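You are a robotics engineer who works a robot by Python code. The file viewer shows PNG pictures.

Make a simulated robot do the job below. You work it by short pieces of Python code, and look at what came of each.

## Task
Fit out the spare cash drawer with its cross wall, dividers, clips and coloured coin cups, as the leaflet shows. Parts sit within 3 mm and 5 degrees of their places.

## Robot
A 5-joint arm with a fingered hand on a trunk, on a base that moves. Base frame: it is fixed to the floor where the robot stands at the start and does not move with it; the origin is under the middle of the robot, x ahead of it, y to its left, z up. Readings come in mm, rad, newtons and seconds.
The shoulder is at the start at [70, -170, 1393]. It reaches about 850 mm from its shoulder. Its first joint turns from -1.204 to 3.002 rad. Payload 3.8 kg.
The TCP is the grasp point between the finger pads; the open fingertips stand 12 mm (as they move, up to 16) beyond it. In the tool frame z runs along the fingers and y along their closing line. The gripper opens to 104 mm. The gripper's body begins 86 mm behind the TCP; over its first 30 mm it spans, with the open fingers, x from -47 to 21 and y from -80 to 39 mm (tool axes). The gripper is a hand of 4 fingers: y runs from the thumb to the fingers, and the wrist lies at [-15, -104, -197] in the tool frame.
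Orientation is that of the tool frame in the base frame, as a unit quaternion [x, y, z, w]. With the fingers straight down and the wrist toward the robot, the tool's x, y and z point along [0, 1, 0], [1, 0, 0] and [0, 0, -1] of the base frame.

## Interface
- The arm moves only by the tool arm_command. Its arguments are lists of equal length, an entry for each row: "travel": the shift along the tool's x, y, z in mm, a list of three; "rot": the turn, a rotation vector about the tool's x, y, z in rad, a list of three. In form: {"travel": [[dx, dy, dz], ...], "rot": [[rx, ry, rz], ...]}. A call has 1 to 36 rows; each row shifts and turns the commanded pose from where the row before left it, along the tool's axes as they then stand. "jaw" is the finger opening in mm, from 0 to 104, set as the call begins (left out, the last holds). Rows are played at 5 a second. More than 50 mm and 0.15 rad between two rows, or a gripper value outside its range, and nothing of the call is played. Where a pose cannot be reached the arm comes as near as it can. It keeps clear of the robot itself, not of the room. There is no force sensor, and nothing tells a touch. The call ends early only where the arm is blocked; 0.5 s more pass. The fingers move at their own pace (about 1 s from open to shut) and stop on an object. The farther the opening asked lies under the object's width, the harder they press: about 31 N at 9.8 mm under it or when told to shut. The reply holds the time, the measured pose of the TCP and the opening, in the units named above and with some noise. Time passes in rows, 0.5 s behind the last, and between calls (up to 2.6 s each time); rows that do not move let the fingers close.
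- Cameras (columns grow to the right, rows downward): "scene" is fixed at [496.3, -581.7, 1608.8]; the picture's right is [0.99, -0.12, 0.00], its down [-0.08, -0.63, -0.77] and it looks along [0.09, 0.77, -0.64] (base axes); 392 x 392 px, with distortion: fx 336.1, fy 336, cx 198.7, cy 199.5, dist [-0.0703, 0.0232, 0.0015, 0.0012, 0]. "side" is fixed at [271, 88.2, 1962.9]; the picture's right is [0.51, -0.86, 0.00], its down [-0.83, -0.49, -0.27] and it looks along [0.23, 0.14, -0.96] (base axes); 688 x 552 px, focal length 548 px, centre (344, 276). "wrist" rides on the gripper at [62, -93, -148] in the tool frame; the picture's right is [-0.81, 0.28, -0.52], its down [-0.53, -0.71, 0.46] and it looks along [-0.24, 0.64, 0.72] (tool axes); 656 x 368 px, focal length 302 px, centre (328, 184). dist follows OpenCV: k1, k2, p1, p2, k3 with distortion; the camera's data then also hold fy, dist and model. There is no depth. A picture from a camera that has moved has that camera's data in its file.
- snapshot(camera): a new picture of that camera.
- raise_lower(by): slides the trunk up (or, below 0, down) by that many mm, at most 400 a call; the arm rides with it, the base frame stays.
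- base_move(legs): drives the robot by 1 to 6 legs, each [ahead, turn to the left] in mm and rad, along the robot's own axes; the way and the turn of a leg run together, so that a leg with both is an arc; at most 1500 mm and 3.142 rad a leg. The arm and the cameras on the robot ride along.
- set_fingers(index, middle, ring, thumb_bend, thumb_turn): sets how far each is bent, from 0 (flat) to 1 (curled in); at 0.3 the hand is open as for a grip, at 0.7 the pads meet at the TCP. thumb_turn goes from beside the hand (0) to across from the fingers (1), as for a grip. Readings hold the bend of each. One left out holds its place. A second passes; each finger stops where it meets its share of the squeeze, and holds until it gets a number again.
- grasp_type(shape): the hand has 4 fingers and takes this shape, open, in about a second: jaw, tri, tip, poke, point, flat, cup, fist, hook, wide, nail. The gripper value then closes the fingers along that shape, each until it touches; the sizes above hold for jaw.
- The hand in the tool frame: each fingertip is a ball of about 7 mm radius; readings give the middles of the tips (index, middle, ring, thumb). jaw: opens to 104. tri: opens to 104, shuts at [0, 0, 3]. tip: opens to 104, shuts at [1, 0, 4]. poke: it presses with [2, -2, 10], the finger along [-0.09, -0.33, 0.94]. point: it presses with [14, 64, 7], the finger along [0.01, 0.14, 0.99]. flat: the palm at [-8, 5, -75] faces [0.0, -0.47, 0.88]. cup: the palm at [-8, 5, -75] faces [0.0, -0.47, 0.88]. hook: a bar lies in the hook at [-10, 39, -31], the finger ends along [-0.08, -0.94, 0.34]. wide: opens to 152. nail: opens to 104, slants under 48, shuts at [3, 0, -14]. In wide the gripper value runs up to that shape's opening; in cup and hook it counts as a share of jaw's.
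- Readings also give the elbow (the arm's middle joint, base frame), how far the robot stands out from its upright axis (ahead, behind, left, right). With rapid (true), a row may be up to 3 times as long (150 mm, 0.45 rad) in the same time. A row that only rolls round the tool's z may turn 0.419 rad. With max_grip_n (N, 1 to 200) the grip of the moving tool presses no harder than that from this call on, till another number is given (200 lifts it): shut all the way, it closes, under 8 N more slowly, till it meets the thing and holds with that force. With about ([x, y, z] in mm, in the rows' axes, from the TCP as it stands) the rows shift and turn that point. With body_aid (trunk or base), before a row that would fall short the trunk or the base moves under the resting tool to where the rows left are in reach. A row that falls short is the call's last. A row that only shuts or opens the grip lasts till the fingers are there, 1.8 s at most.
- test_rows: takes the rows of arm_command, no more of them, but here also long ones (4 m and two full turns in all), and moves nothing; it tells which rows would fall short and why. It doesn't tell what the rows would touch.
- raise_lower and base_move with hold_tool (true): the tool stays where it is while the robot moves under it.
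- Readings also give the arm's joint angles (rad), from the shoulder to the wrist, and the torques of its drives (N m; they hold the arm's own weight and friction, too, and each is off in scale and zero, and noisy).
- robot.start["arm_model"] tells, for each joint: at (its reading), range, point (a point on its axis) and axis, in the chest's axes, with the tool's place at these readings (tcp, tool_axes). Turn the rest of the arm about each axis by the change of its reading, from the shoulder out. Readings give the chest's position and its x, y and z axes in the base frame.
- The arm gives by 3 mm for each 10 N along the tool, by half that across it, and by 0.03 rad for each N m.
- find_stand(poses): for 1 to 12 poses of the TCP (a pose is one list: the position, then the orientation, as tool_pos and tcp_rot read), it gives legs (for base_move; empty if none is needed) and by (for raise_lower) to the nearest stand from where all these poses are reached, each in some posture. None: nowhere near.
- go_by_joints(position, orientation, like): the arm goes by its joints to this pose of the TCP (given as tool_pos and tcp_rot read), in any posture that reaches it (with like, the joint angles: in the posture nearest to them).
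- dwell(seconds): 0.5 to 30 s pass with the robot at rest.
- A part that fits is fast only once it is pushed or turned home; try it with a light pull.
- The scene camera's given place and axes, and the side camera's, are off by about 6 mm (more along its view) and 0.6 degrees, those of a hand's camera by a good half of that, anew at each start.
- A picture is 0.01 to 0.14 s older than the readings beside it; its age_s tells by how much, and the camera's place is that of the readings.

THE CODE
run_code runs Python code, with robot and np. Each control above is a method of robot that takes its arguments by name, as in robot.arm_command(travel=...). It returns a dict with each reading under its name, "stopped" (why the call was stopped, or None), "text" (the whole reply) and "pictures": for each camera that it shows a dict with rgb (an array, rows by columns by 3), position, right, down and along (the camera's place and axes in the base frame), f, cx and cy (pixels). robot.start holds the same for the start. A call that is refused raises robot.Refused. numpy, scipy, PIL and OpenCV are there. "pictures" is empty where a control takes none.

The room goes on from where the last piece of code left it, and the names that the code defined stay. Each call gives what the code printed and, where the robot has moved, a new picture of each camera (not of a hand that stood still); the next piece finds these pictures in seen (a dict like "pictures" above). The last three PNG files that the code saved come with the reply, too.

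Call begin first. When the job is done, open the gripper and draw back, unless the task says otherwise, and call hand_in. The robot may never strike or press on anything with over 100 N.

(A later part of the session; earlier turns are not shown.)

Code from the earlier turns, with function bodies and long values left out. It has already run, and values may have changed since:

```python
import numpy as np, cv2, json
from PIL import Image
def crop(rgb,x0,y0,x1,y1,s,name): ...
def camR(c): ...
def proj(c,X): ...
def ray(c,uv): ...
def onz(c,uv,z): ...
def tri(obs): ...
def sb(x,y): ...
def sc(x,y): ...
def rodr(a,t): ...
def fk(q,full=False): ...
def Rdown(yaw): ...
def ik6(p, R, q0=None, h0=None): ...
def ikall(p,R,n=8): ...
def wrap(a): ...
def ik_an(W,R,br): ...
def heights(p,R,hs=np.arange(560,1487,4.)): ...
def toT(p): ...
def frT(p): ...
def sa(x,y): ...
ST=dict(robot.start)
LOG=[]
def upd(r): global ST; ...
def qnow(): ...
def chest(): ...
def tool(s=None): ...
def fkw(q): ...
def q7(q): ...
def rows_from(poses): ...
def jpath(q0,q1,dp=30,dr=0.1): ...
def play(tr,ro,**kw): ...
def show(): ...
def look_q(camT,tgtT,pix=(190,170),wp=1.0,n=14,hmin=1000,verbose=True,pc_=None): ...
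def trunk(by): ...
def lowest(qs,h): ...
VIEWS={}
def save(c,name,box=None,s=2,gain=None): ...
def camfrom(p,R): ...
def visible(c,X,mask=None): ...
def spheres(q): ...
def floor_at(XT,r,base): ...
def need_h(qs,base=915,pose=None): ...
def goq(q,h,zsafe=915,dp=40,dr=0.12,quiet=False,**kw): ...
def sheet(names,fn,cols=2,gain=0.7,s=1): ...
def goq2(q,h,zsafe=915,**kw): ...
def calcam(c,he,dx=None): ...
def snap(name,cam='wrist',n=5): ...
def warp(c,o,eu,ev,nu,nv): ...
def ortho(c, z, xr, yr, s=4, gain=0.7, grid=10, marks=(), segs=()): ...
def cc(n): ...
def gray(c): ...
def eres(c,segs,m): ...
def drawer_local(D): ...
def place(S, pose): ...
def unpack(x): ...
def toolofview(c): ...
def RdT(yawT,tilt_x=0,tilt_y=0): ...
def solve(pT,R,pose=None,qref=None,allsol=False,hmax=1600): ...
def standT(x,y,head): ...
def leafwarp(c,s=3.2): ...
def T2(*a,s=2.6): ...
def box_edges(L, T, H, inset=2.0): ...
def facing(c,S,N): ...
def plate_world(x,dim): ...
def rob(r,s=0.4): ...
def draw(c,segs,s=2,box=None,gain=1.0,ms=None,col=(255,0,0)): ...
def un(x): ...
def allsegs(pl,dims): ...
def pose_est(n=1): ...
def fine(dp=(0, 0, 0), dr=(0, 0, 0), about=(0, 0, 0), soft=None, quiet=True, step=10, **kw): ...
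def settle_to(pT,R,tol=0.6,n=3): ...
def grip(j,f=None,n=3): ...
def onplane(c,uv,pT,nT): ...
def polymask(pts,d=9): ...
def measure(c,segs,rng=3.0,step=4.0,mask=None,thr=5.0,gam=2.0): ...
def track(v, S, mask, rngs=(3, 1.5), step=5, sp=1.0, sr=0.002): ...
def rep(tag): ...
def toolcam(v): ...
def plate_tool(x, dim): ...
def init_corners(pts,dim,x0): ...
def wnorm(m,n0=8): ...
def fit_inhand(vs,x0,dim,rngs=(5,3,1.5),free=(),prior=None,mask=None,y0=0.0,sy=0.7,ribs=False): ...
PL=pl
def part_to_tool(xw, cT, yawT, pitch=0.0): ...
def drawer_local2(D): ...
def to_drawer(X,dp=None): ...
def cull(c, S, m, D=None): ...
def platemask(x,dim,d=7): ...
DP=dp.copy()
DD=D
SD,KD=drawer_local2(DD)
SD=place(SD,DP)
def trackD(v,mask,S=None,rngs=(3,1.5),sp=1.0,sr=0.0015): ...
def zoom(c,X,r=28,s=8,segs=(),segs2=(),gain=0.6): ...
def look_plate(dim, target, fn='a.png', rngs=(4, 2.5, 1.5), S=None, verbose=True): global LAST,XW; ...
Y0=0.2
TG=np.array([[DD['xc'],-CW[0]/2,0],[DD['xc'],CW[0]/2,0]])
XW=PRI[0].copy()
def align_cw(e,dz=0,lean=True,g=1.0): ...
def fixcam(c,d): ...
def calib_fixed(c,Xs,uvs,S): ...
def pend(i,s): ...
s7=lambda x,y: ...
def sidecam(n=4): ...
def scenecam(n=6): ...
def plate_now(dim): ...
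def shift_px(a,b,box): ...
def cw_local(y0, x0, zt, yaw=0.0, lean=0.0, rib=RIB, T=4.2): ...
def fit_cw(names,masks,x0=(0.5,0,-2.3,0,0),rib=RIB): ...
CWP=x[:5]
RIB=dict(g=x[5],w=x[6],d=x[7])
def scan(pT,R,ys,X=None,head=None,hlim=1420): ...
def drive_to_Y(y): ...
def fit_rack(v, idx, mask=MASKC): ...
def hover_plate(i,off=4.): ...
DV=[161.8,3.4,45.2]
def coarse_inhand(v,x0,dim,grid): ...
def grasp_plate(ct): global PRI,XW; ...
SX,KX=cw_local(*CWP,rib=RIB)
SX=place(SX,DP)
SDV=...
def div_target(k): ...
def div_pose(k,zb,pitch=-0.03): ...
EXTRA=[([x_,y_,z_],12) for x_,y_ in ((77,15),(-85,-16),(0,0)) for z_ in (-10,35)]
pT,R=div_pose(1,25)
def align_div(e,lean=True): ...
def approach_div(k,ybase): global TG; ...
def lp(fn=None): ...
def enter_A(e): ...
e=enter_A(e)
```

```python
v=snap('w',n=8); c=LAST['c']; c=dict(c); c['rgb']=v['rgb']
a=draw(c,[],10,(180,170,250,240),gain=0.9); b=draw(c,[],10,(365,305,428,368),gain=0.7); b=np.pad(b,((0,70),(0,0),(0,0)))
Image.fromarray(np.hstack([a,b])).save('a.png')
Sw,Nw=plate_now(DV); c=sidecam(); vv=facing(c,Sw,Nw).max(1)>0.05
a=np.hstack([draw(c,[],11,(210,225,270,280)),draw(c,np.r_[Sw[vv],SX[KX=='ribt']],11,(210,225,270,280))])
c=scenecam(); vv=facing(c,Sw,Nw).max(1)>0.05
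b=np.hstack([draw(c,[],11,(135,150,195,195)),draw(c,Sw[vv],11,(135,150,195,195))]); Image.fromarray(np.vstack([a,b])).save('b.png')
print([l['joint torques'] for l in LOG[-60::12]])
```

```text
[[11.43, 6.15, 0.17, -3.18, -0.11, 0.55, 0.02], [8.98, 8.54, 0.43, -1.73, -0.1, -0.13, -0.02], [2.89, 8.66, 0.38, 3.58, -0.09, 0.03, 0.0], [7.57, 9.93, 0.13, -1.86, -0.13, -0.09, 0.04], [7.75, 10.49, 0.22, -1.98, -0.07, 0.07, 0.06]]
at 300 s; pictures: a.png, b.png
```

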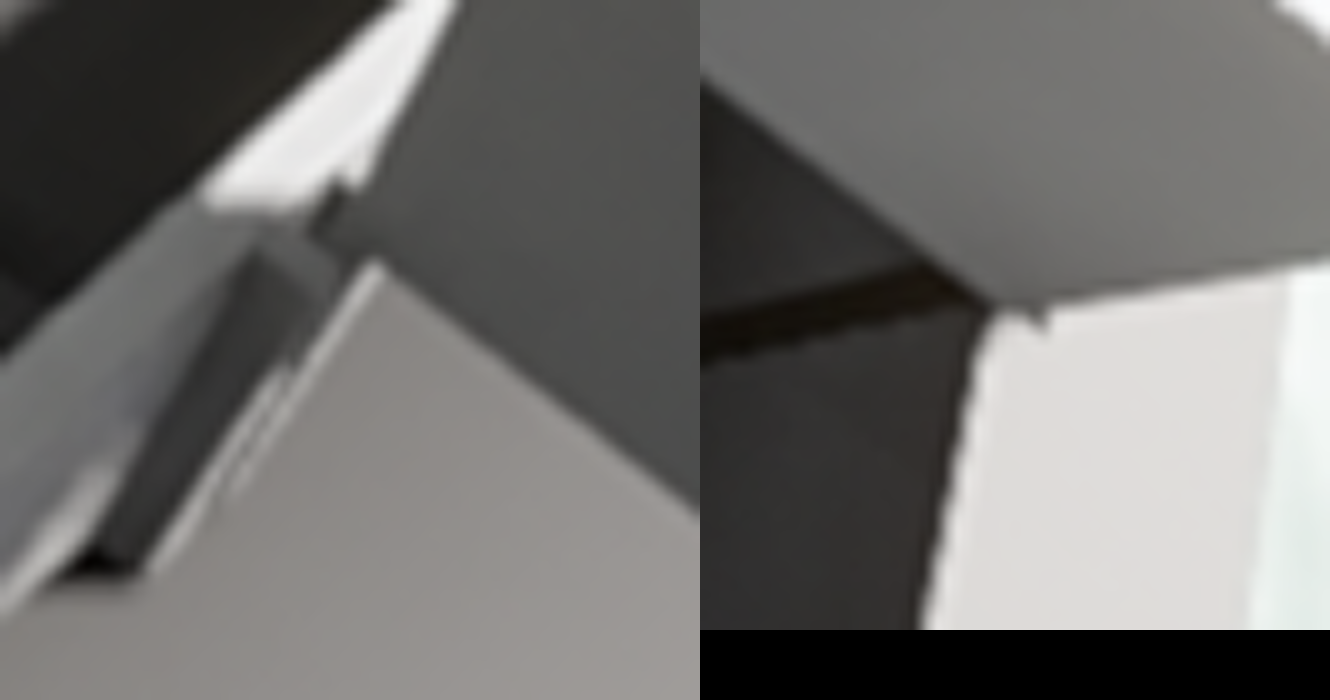

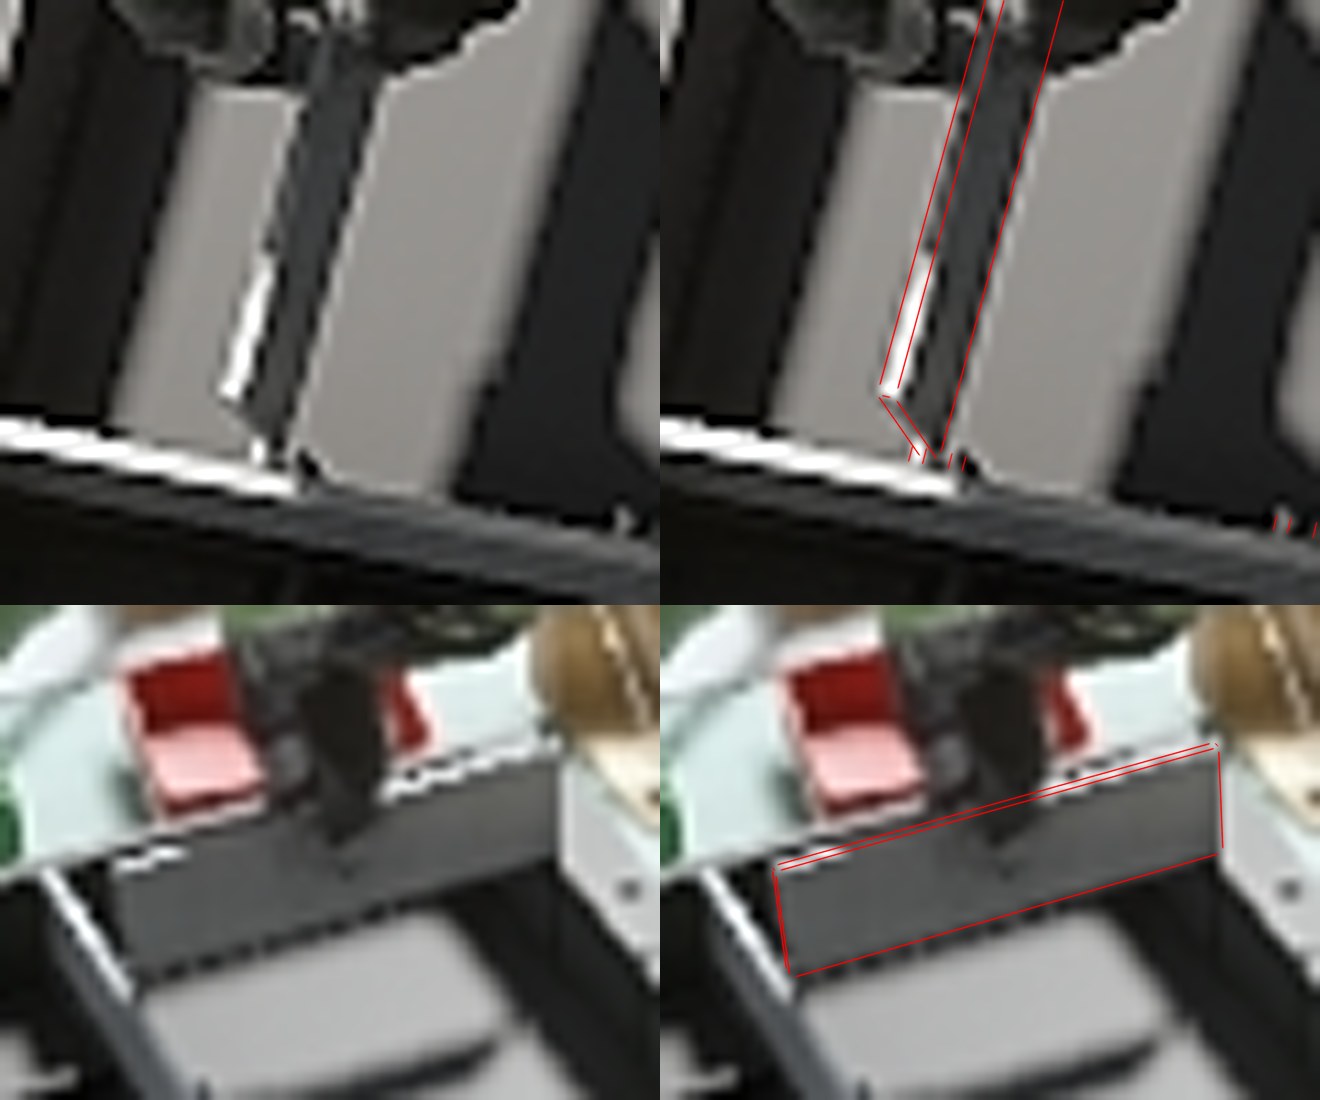

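```python
fine((-0.4,0.2,0),(0,0,1.2/DV[0]),about=LAST['ends_t'][1],quiet=False); e=lp('a.png')
for i in range(2):
    p0=XW.copy(); trunk(-2); e=lp('b.png'); print('   tq',ST['joint torques'])
    if abs(XW[4]-p0[4])>0.008: break
```

```text
trunk 0.09
tcpT [ 633.41  271.64  892.90] yawT 97.95 zaxis [  12   71 -997] open 0.0 chestT [ 131.40 -190.11 1256.10] headT 90.15 q [-0.841, 1.812, 1.564, 0.08, 1.696]
inhand [-4.75 -0.90 -9.06] [ 52.52  -7.55 160.42] | A [-0.45  1.26 -3.41] B [-0.51 -0.94  0.07] lean [-21.83 -19.18] | d [ 0.84  0.21  0.10] 220
inhand [-4.79 -0.92 -9.03] [ 49.59  -8.37 158.10] | A [-0.23  1.27 -4.84] B [-0.29 -0.56 -1.13] lean [-23.26 -22.65] | d [ 0.36 -0.33 -0.17] 225
   tq [8.06, 10.38, 0.14, -1.9, -0.12, 0.02, 0.08]
inhand [-4.86 -0.98 -9.08] [ 48.59  -5.86 155.91] | A [ 0.11  1.07 -6.99] B [ 0.06 -0.29 -3.64] lean [-21.00 -24.49] | d [ 0.54 -0.08  0.31] 226
   tq [8.36, 10.33, 0.29, -2.09, -0.13, 0.02, 0.09]
at 302 s; pictures: scene, wrist, side, a.png, b.png
```

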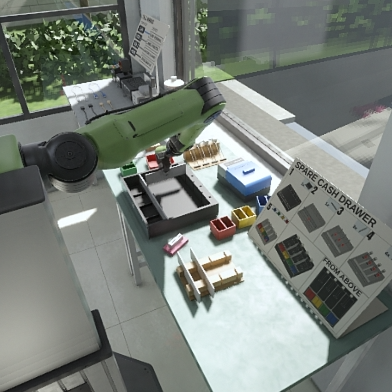

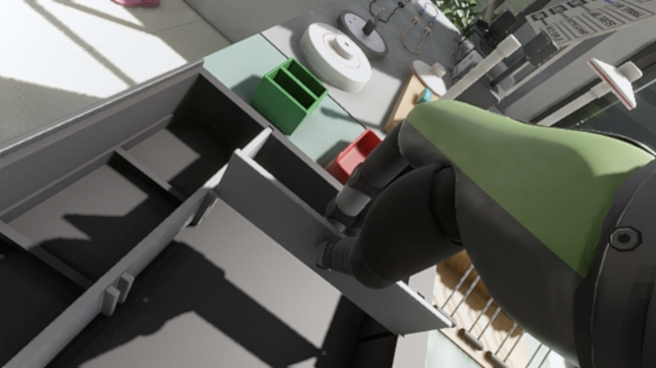

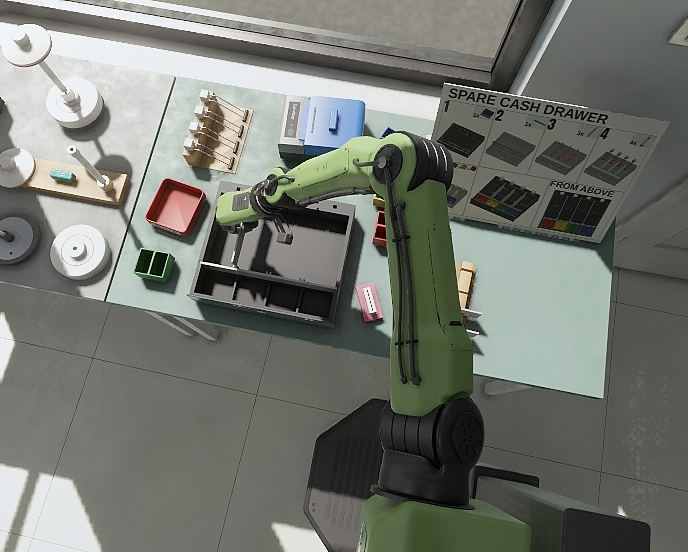

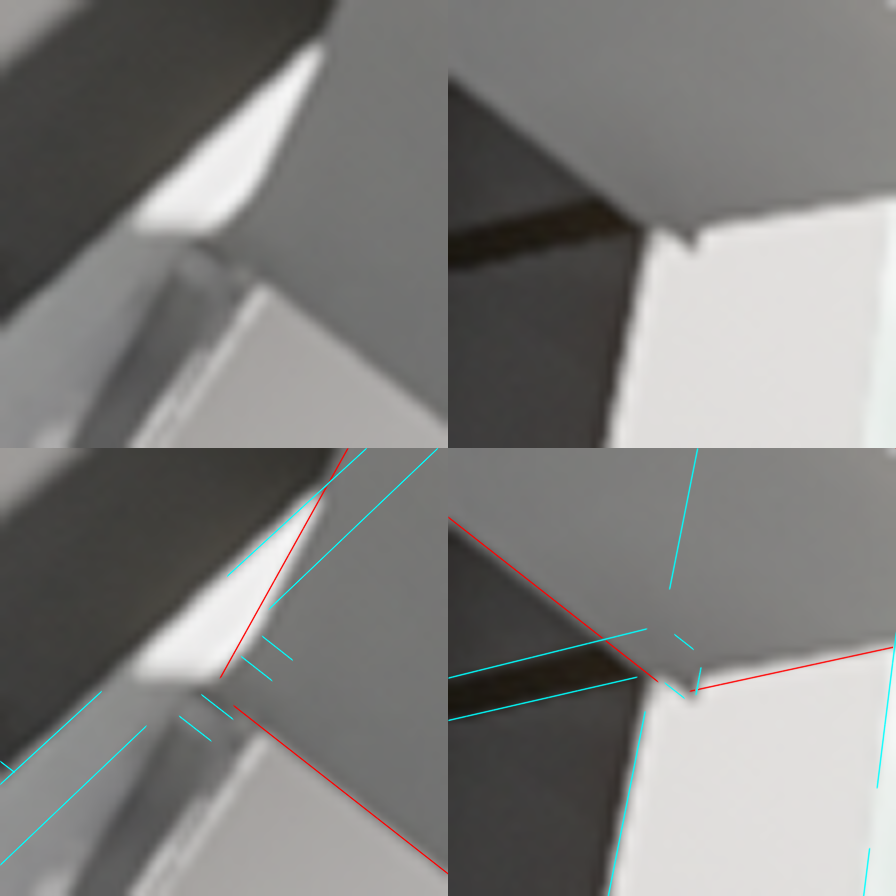

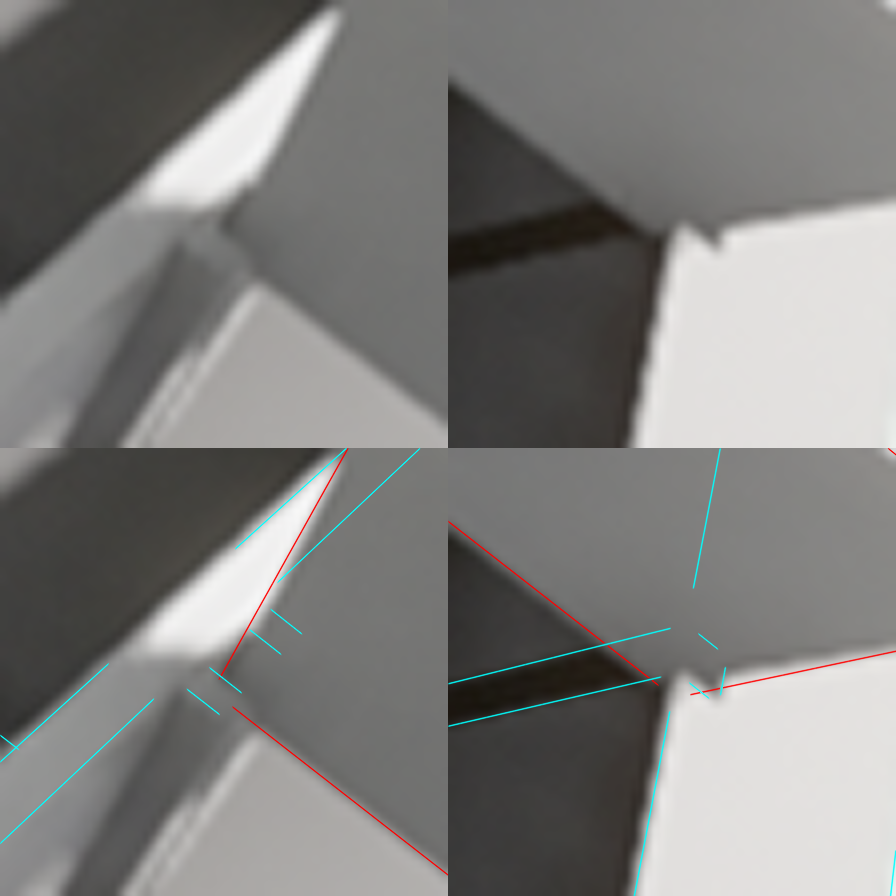

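```python
def seat(depth_now,final=-47.3,BX=((222,140,262,175),(425,305,462,340))):
    ref=snap('w',n=2); t0=np.mean([l['joint torques'][5] for l in LOG[-3:]]); rel0=tool()[0][2]-chest()[0][2]; z=depth_now
    while z>final-2.4:
        dz=-min(7,max(1.5,(z-final)*0.5)); trunk(dz); z+=dz; v=snap('w',n=2); sh=np.array([shift_px(ref,v,b) for b in BX]); t=ST['joint torques'][5]
        print('depth %.1f tcp z %.1f'%(z,tool()[0][2]),sh.ravel(),'dtq %.2f'%(t-t0))
        if abs(t-t0)>0.55 or np.abs(sh).max()>5: break
    return z
fine((0.2,-0.2,0),(-0.012,0.018,0),about=LAST['ends_t'].mean(0),quiet=False); e=lp()
z=seat(e[:,2].mean()); save(VIEWS['w'],'a.png',gain=0.7)
```

```text
trunk -1.37
tcpT [ 634.00  271.22  887.50] yawT 97.81 zaxis [  -2   61 -998] open 0.0 chestT [ 131.66 -189.99 1251.20] headT 90.15 q [-0.848, 1.822, 1.543, 0.112, 1.717]
inhand [-4.81 -1.05 -9.09] [ 42.37  -6.55 154.62] | A [ 0.39  0.75 -6.10] B [ 0.38 -0.48 -5.29] lean [ -5.22 -18.18] | d [ 1.03 -0.46  1.65] 222
depth -12.7 tcp z 882.8 [-0.35 -0.47  0.20 -0.19] dtq -0.15
depth -19.7 tcp z 873.8 [-2.90 -2.17 -8.00 -7.11] dtq -0.05
at 305 s; pictures: scene, wrist, side, a.png
```

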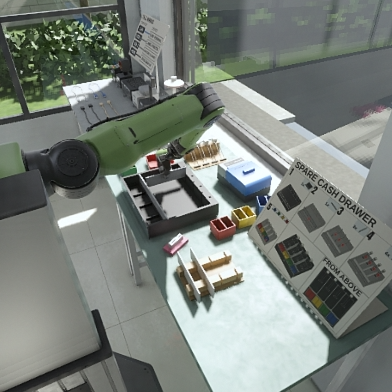

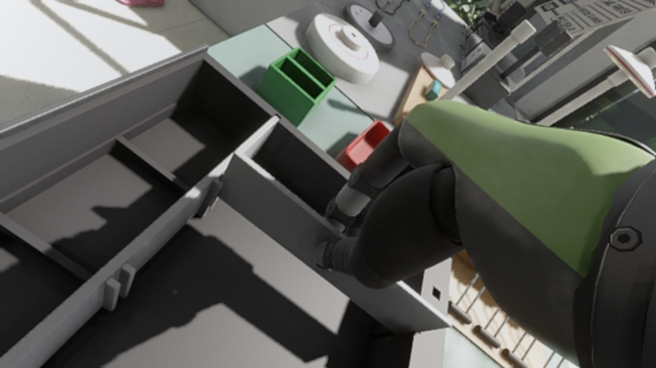

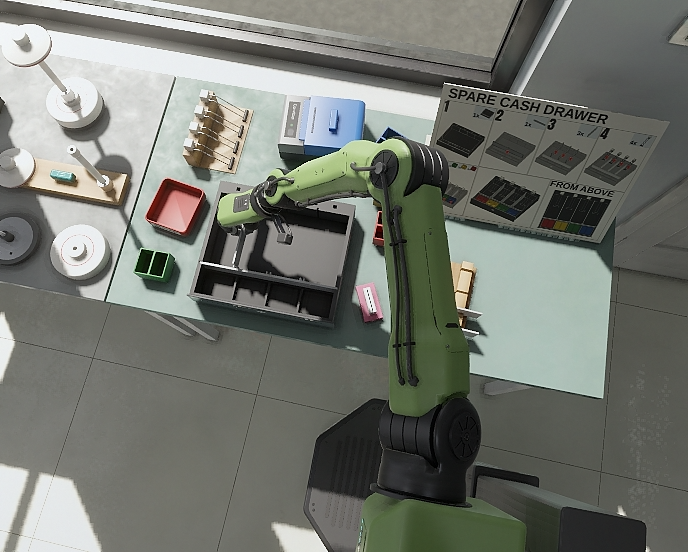

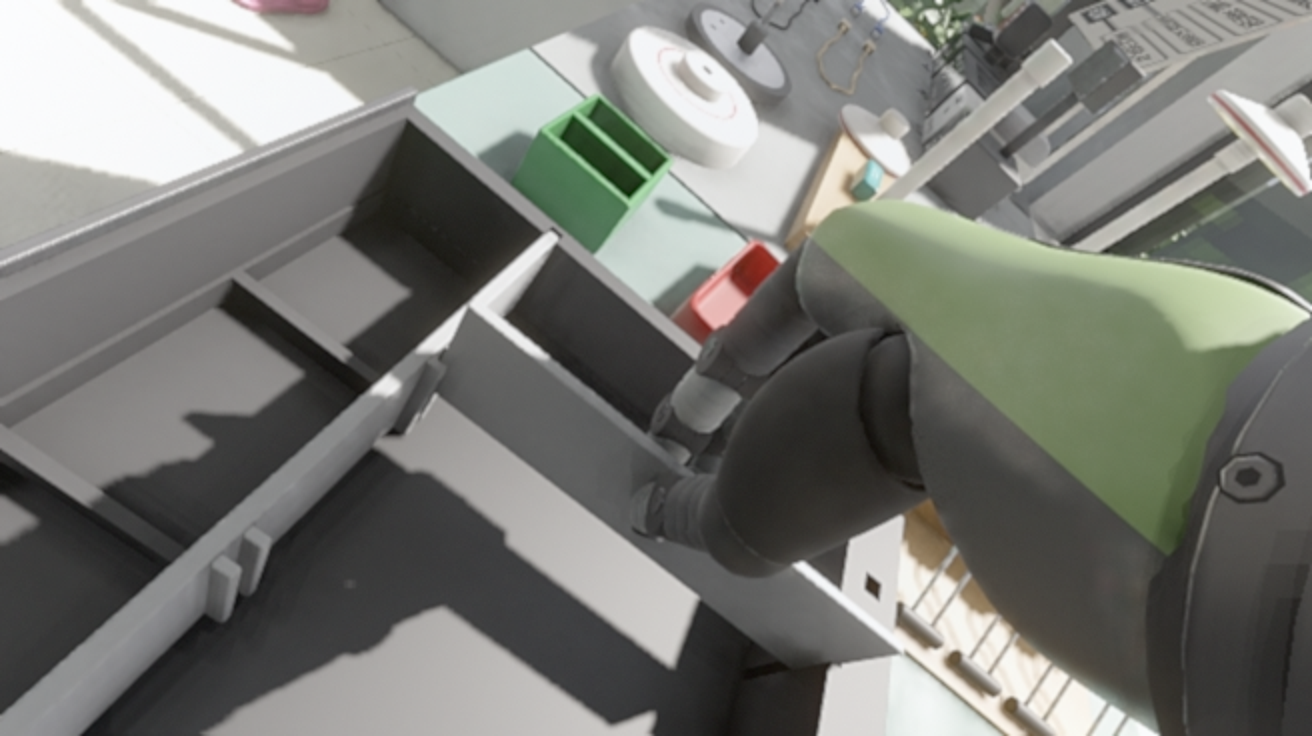

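```python
def seat(z,final=-47.3,dim=None):
    global XW
    dim=dim or DV; t0=np.mean([l['joint torques'][5] for l in LOG[-3:]]); x0=XW.copy()
    while z>final-2.4:
        dz=-min(7,max(1.5,(z-final)*0.5)); trunk(dz); z+=dz; v=snap('w',n=2); t=ST['joint torques'][5]
        x,d,im,sd=fit_inhand([v],XW,dim,rngs=(3,1.5),prior=(x0,np.array([0.5,2,2,0.03,0.02,0.03])),y0=Y0); XW=x[:6]
        print('depth %.1f tcp z %.1f'%(z,tool()[0][2]),(XW-x0)*[1,1,1,1e3,1e3,1e3],'dtq %.2f'%(t-t0))
        if abs(t-t0)>0.55 or XW[2]-x0[2]<-1.5: break
    return z
z=seat(-19.7); save(VIEWS['w'],'a.png',gain=0.7)
```

```text
depth -26.7 tcp z 867.5 [  0.17  -0.00  -0.13   2.16 -12.90   3.33] dtq -0.07
depth -33.7 tcp z 861.1 [  0.13   0.12   0.00   4.58 -15.28   1.04] dtq -0.02
depth -40.5 tcp z 855.0 [ -0.21   0.28   0.20   8.79 -19.59   2.49] dtq -0.07
depth -43.9 tcp z 851.0 [ -0.13   0.43   0.30  10.50 -13.81  -2.02] dtq -0.07
depth -45.6 tcp z 847.7 [  0.03   0.91   1.08  14.30  -3.07 -11.98] dtq 0.13
depth -47.1 tcp z 845.8 [-0.03  0.75  0.88 14.54 -4.99 -1.26] dtq -0.06
depth -48.6 tcp z 845.0 [ -0.00   0.95   1.10  13.02   0.23 -10.27] dtq 0.02
depth -50.1 tcp z 844.5 [-0.00  0.88  0.75 13.57 -1.40 -4.67] dtq -0.00
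at 310 s; pictures: scene, wrist, side, a.png
```

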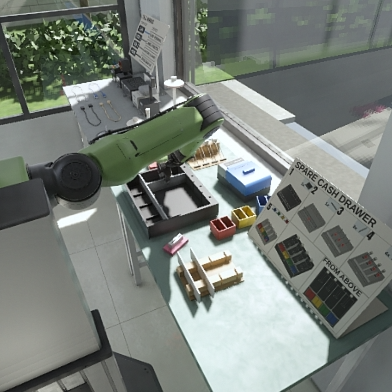

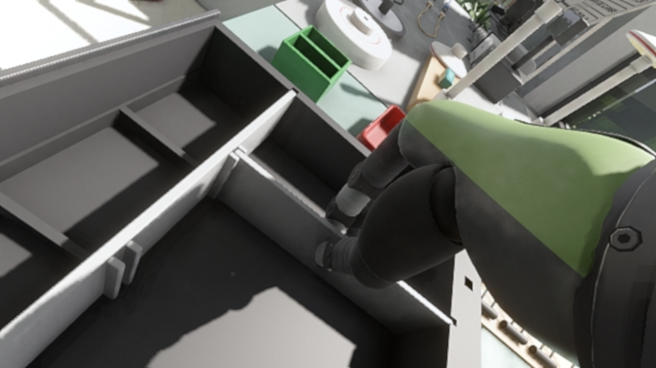

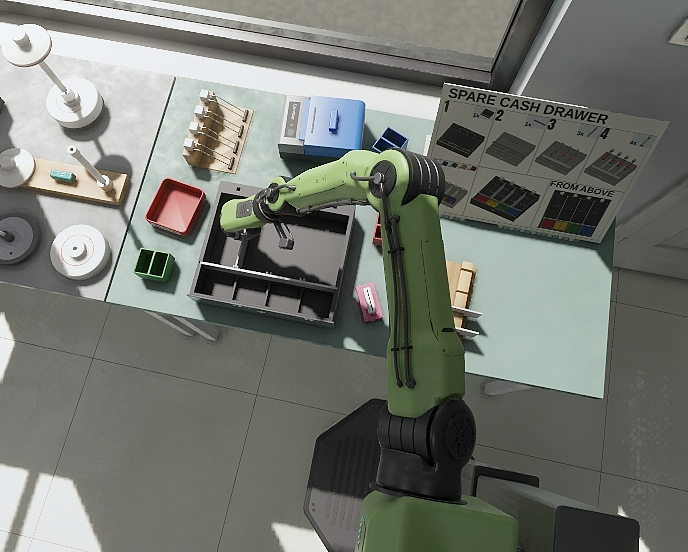

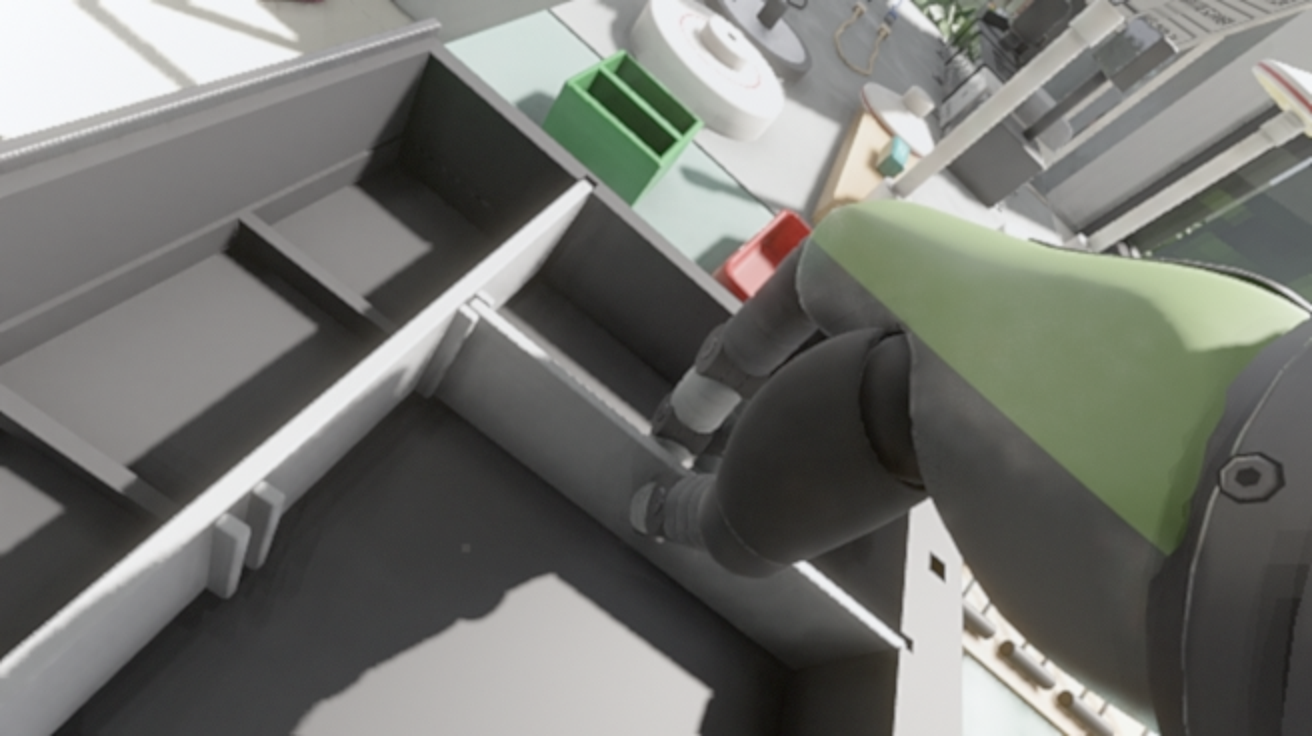

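```python
def release_up(op=20,up=50):
    global EXTRA
    trunk(1.5); grip(op); trunk(up); EXTRA=[]; upd(robot.dwell(seconds=0.5))
release_up(); v=snap('y1'); save(v,'b.png',gain=0.7)
trunk(40); drive_to_Y(-440)
PL[1:,3]=np.radians(88.0); PL[2,:2]+=[0,-0.5]
ct=hover_plate(2); print(ct)
```

```text
opening 19.4 [[6.4, 16.9, 4.1], [-12.0, 16.9, 4.3], [-28.0, 17.0, -0.1], [0.5, -17.6, 2.6]]
tcpT [ 564.03 -164.85  879.80] yawT -1.77 zaxis [    3     2 -1000] open 19.4 chestT [ 131.84 -437.15 1375.40] headT 89.98 q [-0.438, 0.693, 2.014, -1.686, 1.871]
plate [ 561.20 -170.81  853.98] [86.81 -0.01 -0.94] err [ -1.66  -1.70 -26.08] [ -1.16   4.08 -24.24]
plate [ 561.07 -171.25  854.02] [86.82 -0.01 -0.75] err [  0.83   0.46 -25.81] [ 2.35 -1.85  4.01]
plate [ 560.87 -171.33  853.89] [87.53  0.00 -0.95] err [  0.88  -0.31 -26.92] [  3.75   0.05  15.22]
[-4.16  0.95 26.94]
at 326 s; pictures: scene, wrist, side, b.png, a.png
```

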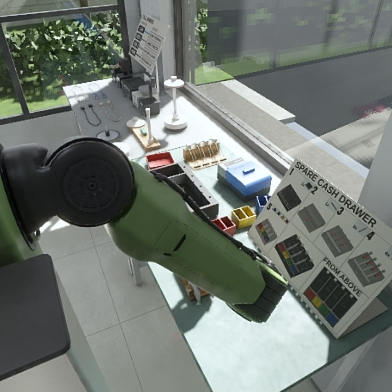

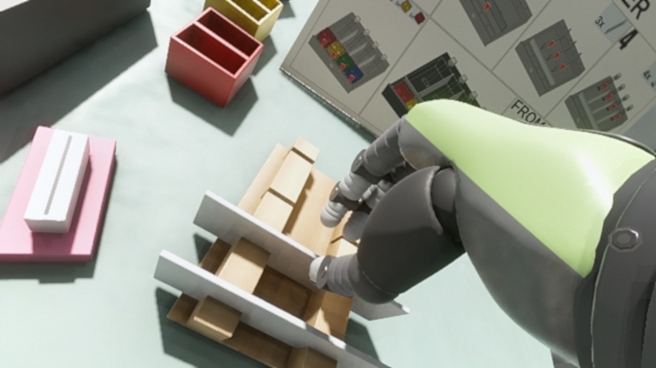

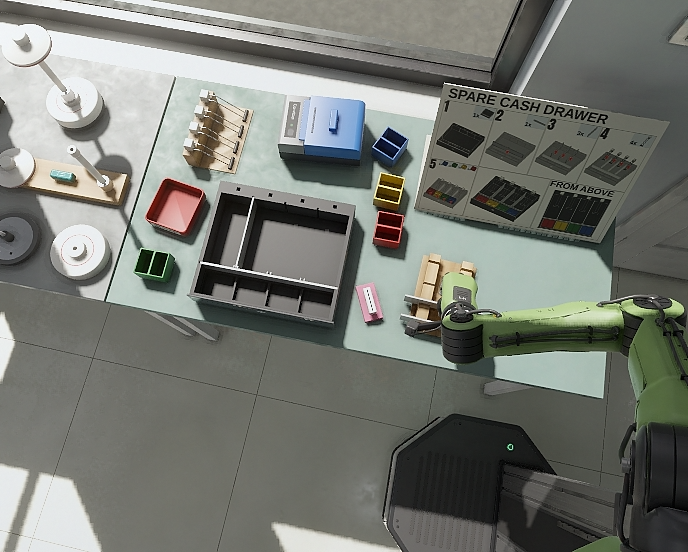

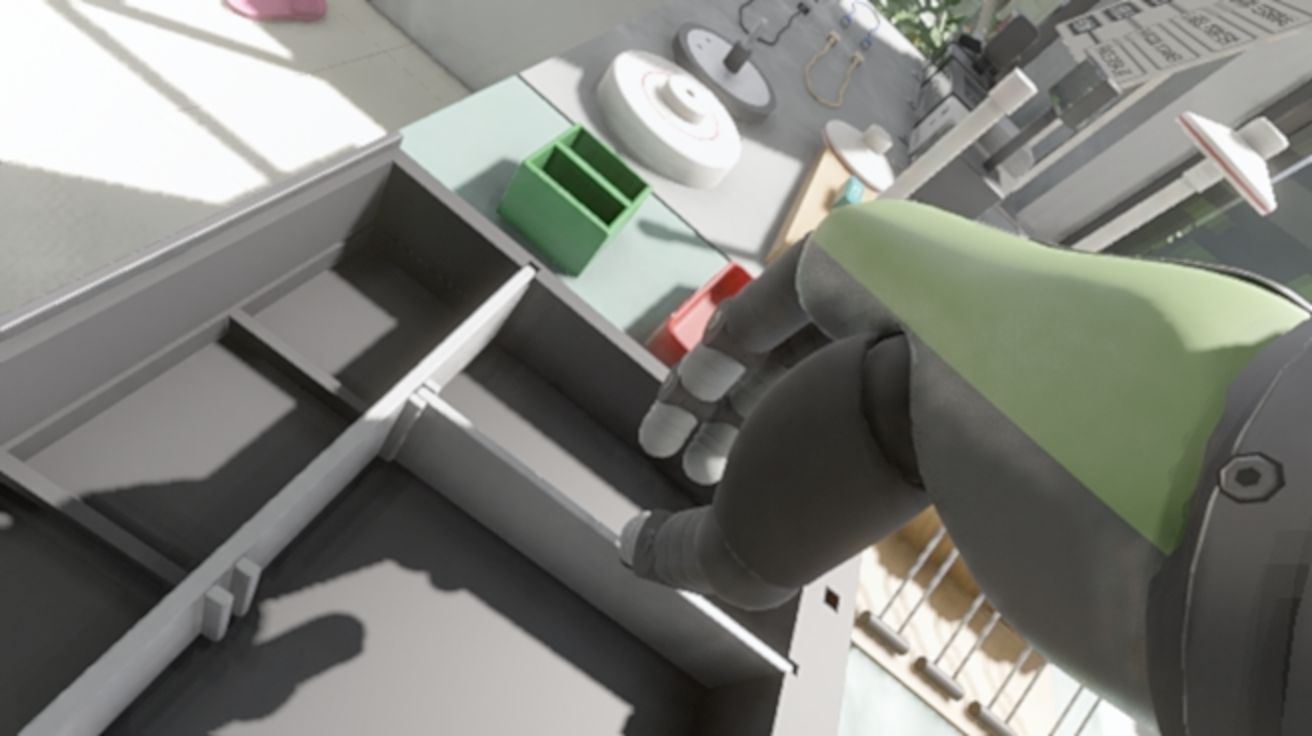

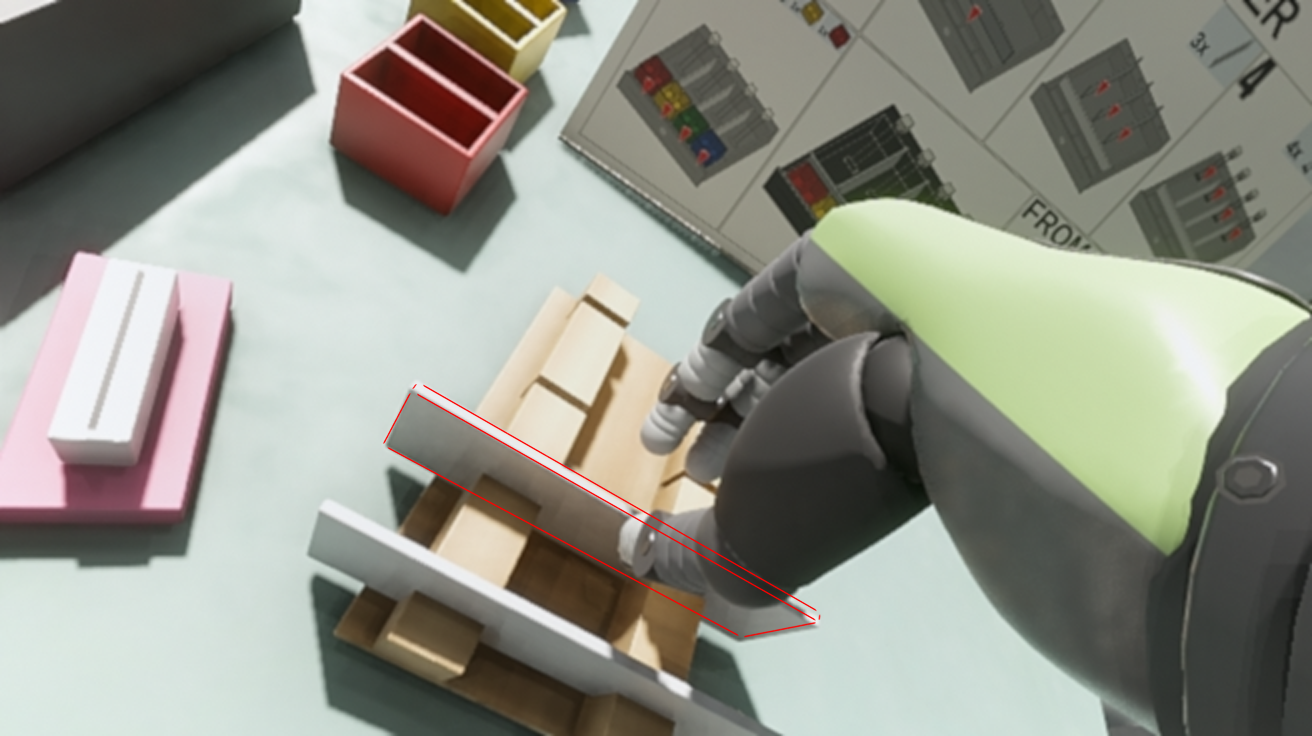

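```python
grasp_plate(ct)
EXTRA=[([x_,y_,z_],12) for x_,y_ in ((77,15),(-85,-16),(0,0)) for z_ in (-10,35)]
e=approach_div(0,-262)
```

```text
before [-4.00  0.36 -9.94] [-2.98  0.01  0.47]
opening 0.0 [[7.2, 5.5, 4.3], [-11.5, 6.4, 2.8], [-28.2, 4.0, 0.1], [1.2, -7.1, 2.3]]
coarse [-4.04  0.56 -9.92] [  60.00    0.00  112.00]
held [ -3.89   0.82 -10.30] [ 60.95  -4.21 116.64]
tcpT [ 636.58  193.23  917.90] yawT 96.06 zaxis [  23   56 -998] open 0.0 chestT [ 130.22 -265.87 1286.00] headT 90.10 q [-0.86, 1.824, 1.569, 0.047, 1.728]
inhand [-3.95  0.80 -9.97] [ 66.41   4.13  96.44] | A [ 2.51 -7.15 23.35] B [ 2.45 -3.89 26.87] lean [-21.90   9.78] | d [ 0.98  0.11 -0.48] 305
inhand [ -3.54   0.62 -10.24] [ 65.62   5.38  95.49] | A [-0.53 -0.54 23.01] B [-0.57  0.33 26.72] lean [-22.88  -5.83] | d [ 0.51  0.25  0.68] 300
inhand [ -3.56   0.68 -10.17] [ 66.07   3.40  96.96] | A [-1.06 -0.36  8.55] B [-1.11  0.32 12.58] lean [-24.91  -5.70] | d [ 1.15  0.05 -0.38] 297
at 351 s; pictures: scene, wrist, side, a.png, b.png
```

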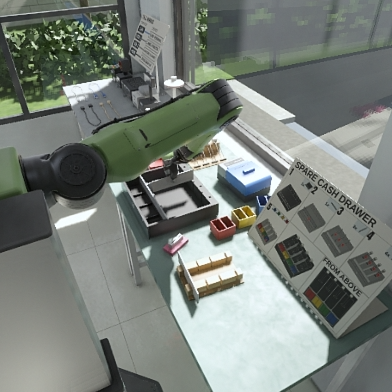

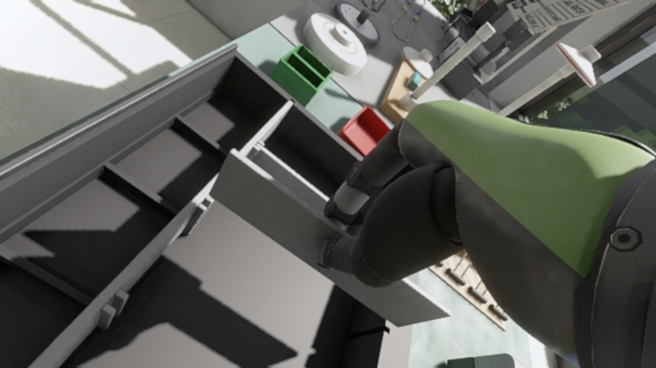

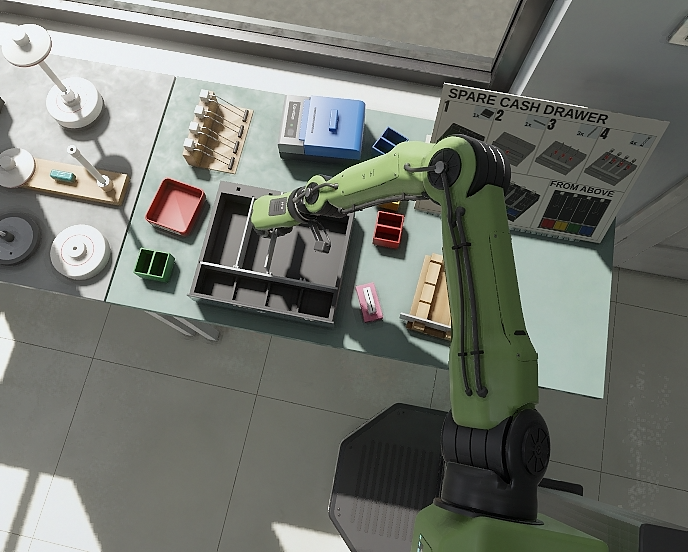

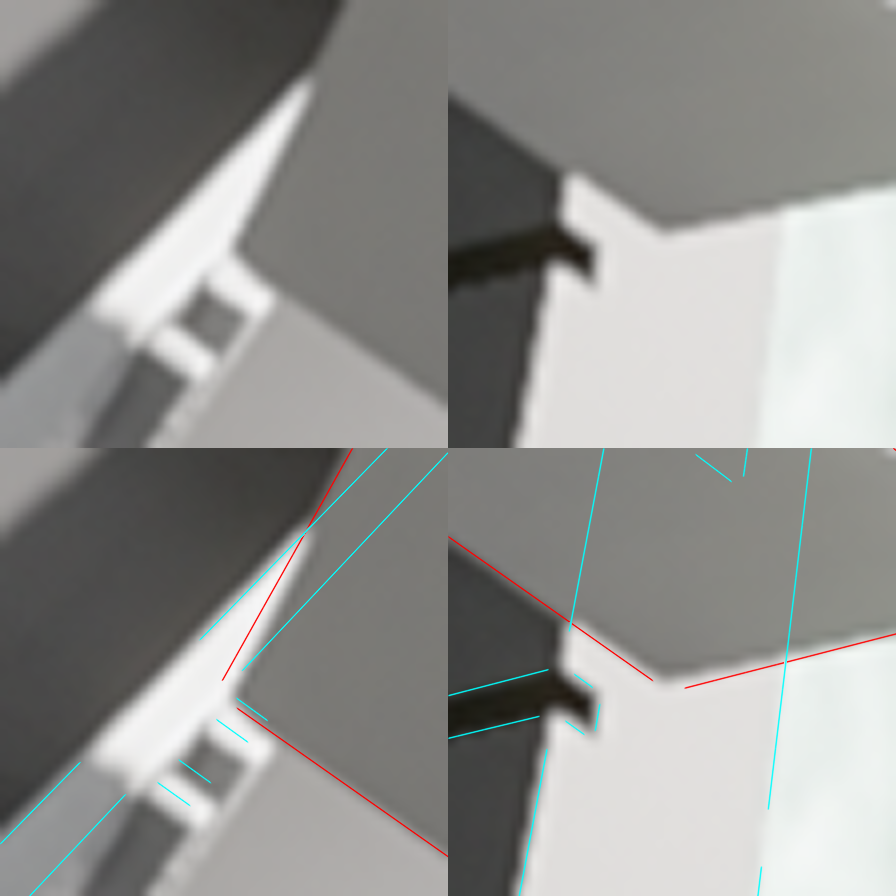

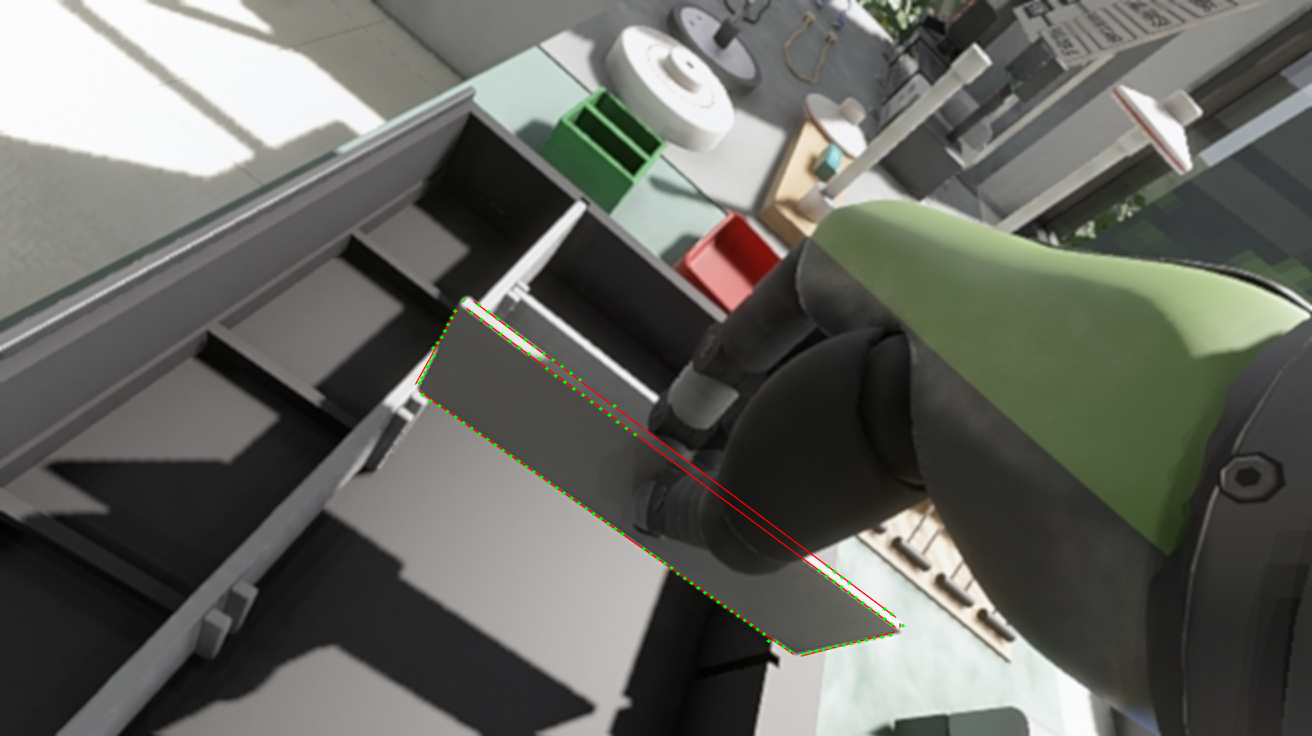

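```python
def lpb(fn=None): return lp(fn)-np.array([[0,0.3,0],[0,0,0]])
def trim(e,tolA=0.4,tolB=0.9,g=0.8):
    for it in range(4):
        if abs(e[0,1])<tolA and abs(e[1,1])<tolB and abs(e[:,0].mean())<0.8: break
        yaw=-(e[1,1]-e[0,1])/DV[0] if abs(e[1,1]-e[0,1])>0.6 else 0.
        ref=0 if tolA<tolB else 1
        fine((-g*e[:,0].mean(),-g*e[ref,1],0),(0,0,g*yaw),about=LAST['ends_t'][ref]); e=lpb()
    return e
def enter(e):
    e=trim(e); trunk(1.0-e[0,2]); e=lpb(); e=trim(e,0.4,0.7)
    zA=e[0,2]; p0=XW.copy(); trunk(max(-3.5-e[0,2],0.7-e[1,2])); e=lpb('a.png')
    if abs(XW[4]-p0[4])>0.01 or abs(e[0,1])>1.1: print('check A'); return e
    if abs(e[1,1])>0.5: fine((0,0,0),(0,0,-0.9*e[1,1]/DV[0]),about=LAST['ends_t'][0]); e=lpb()
    for i in range(3):
        p0=XW.copy(); trunk(-2); e=lpb('b.png')
        if abs(XW[4]-p0[4])>0.008 or XW[2]<p0[2]-0.8: print('push-back'); break
    return e
e=enter(e-np.array([[0,0.3,0],[0,0,0]]))
```

```text
inhand [ -3.89   0.79 -10.07] [ 66.80   7.38  96.42] | A [ 0.71 -0.17  8.55] B [ 0.67 -0.07 11.93] lean [-20.91  -5.00] | d [ 0.25 -0.11  0.39] 297
inhand [ -3.88   0.80 -10.05] [ 66.85   7.45  96.50] | A [-0.02  0.80  8.90] B [-0.06  0.26 12.12] lean [-19.95  -4.49] | d [ 0.54 -0.73  0.23] 298
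inhand [ -3.87   0.80 -10.06] [ 66.77   7.23  96.57] | A [ 0.04  0.86  8.90] B [  0.01   0.31  12.15] lean [-20.14  -4.67] | d [ 0.51 -0.71  0.23] 297
inhand [ -3.87   0.80 -10.06] [ 66.85   7.18  96.60] | A [ 0.03  0.83  8.88] B [-0.00  0.27 12.13] lean [-20.15  -4.47] | d [ 0.52 -0.69  0.21] 299
inhand [ -3.88   0.79 -10.03] [ 66.59   7.55  96.48] | A [-0.57  0.14  0.24] B [-0.60 -0.52  3.34] lean [-19.21  -3.74] | d [ 0.73 -0.44 -0.25] 294
inhand [ -3.64   0.57 -10.15] [ 63.03  -0.56 103.32] | A [-0.16  0.68 -2.09] B [-0.24 -1.10  2.42] lean [-27.97  -7.31] | d [ 0.93  0.47 -0.17] 295
inhand [ -3.66   0.53 -10.21] [ 62.25  -2.45 102.77] | A [-0.12  0.15 -1.55] B [-0.19 -0.25  3.41] lean [-30.72  -7.93] | d [ 0.72  0.22 -0.61] 295
inhand [ -3.57   0.56 -10.23] [64.95 -0.46 98.98] | A [-0.08 -0.29 -3.96] B [-0.14 -0.02  0.67] lean [-28.63  -5.77] | d [-0.08 -0.60  0.79] 301
inhand [ -3.56   0.59 -10.16] [64.45 -0.49 97.94] | A [ 0.23 -0.18 -5.97] B [ 0.16  0.30 -1.30] lean [-28.88  -6.34] | d [ 0.53  0.28 -0.08] 298
inhand [ -3.57   0.60 -10.18] [ 64.18   3.34  97.07] | A [-0.02 -0.22 -7.50] B [-0.07  0.37 -3.33] lean [-25.78  -6.09] | d [-0.08 -0.41  0.90] 300
at 358 s; pictures: scene, wrist, side, a.png, b.png
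```

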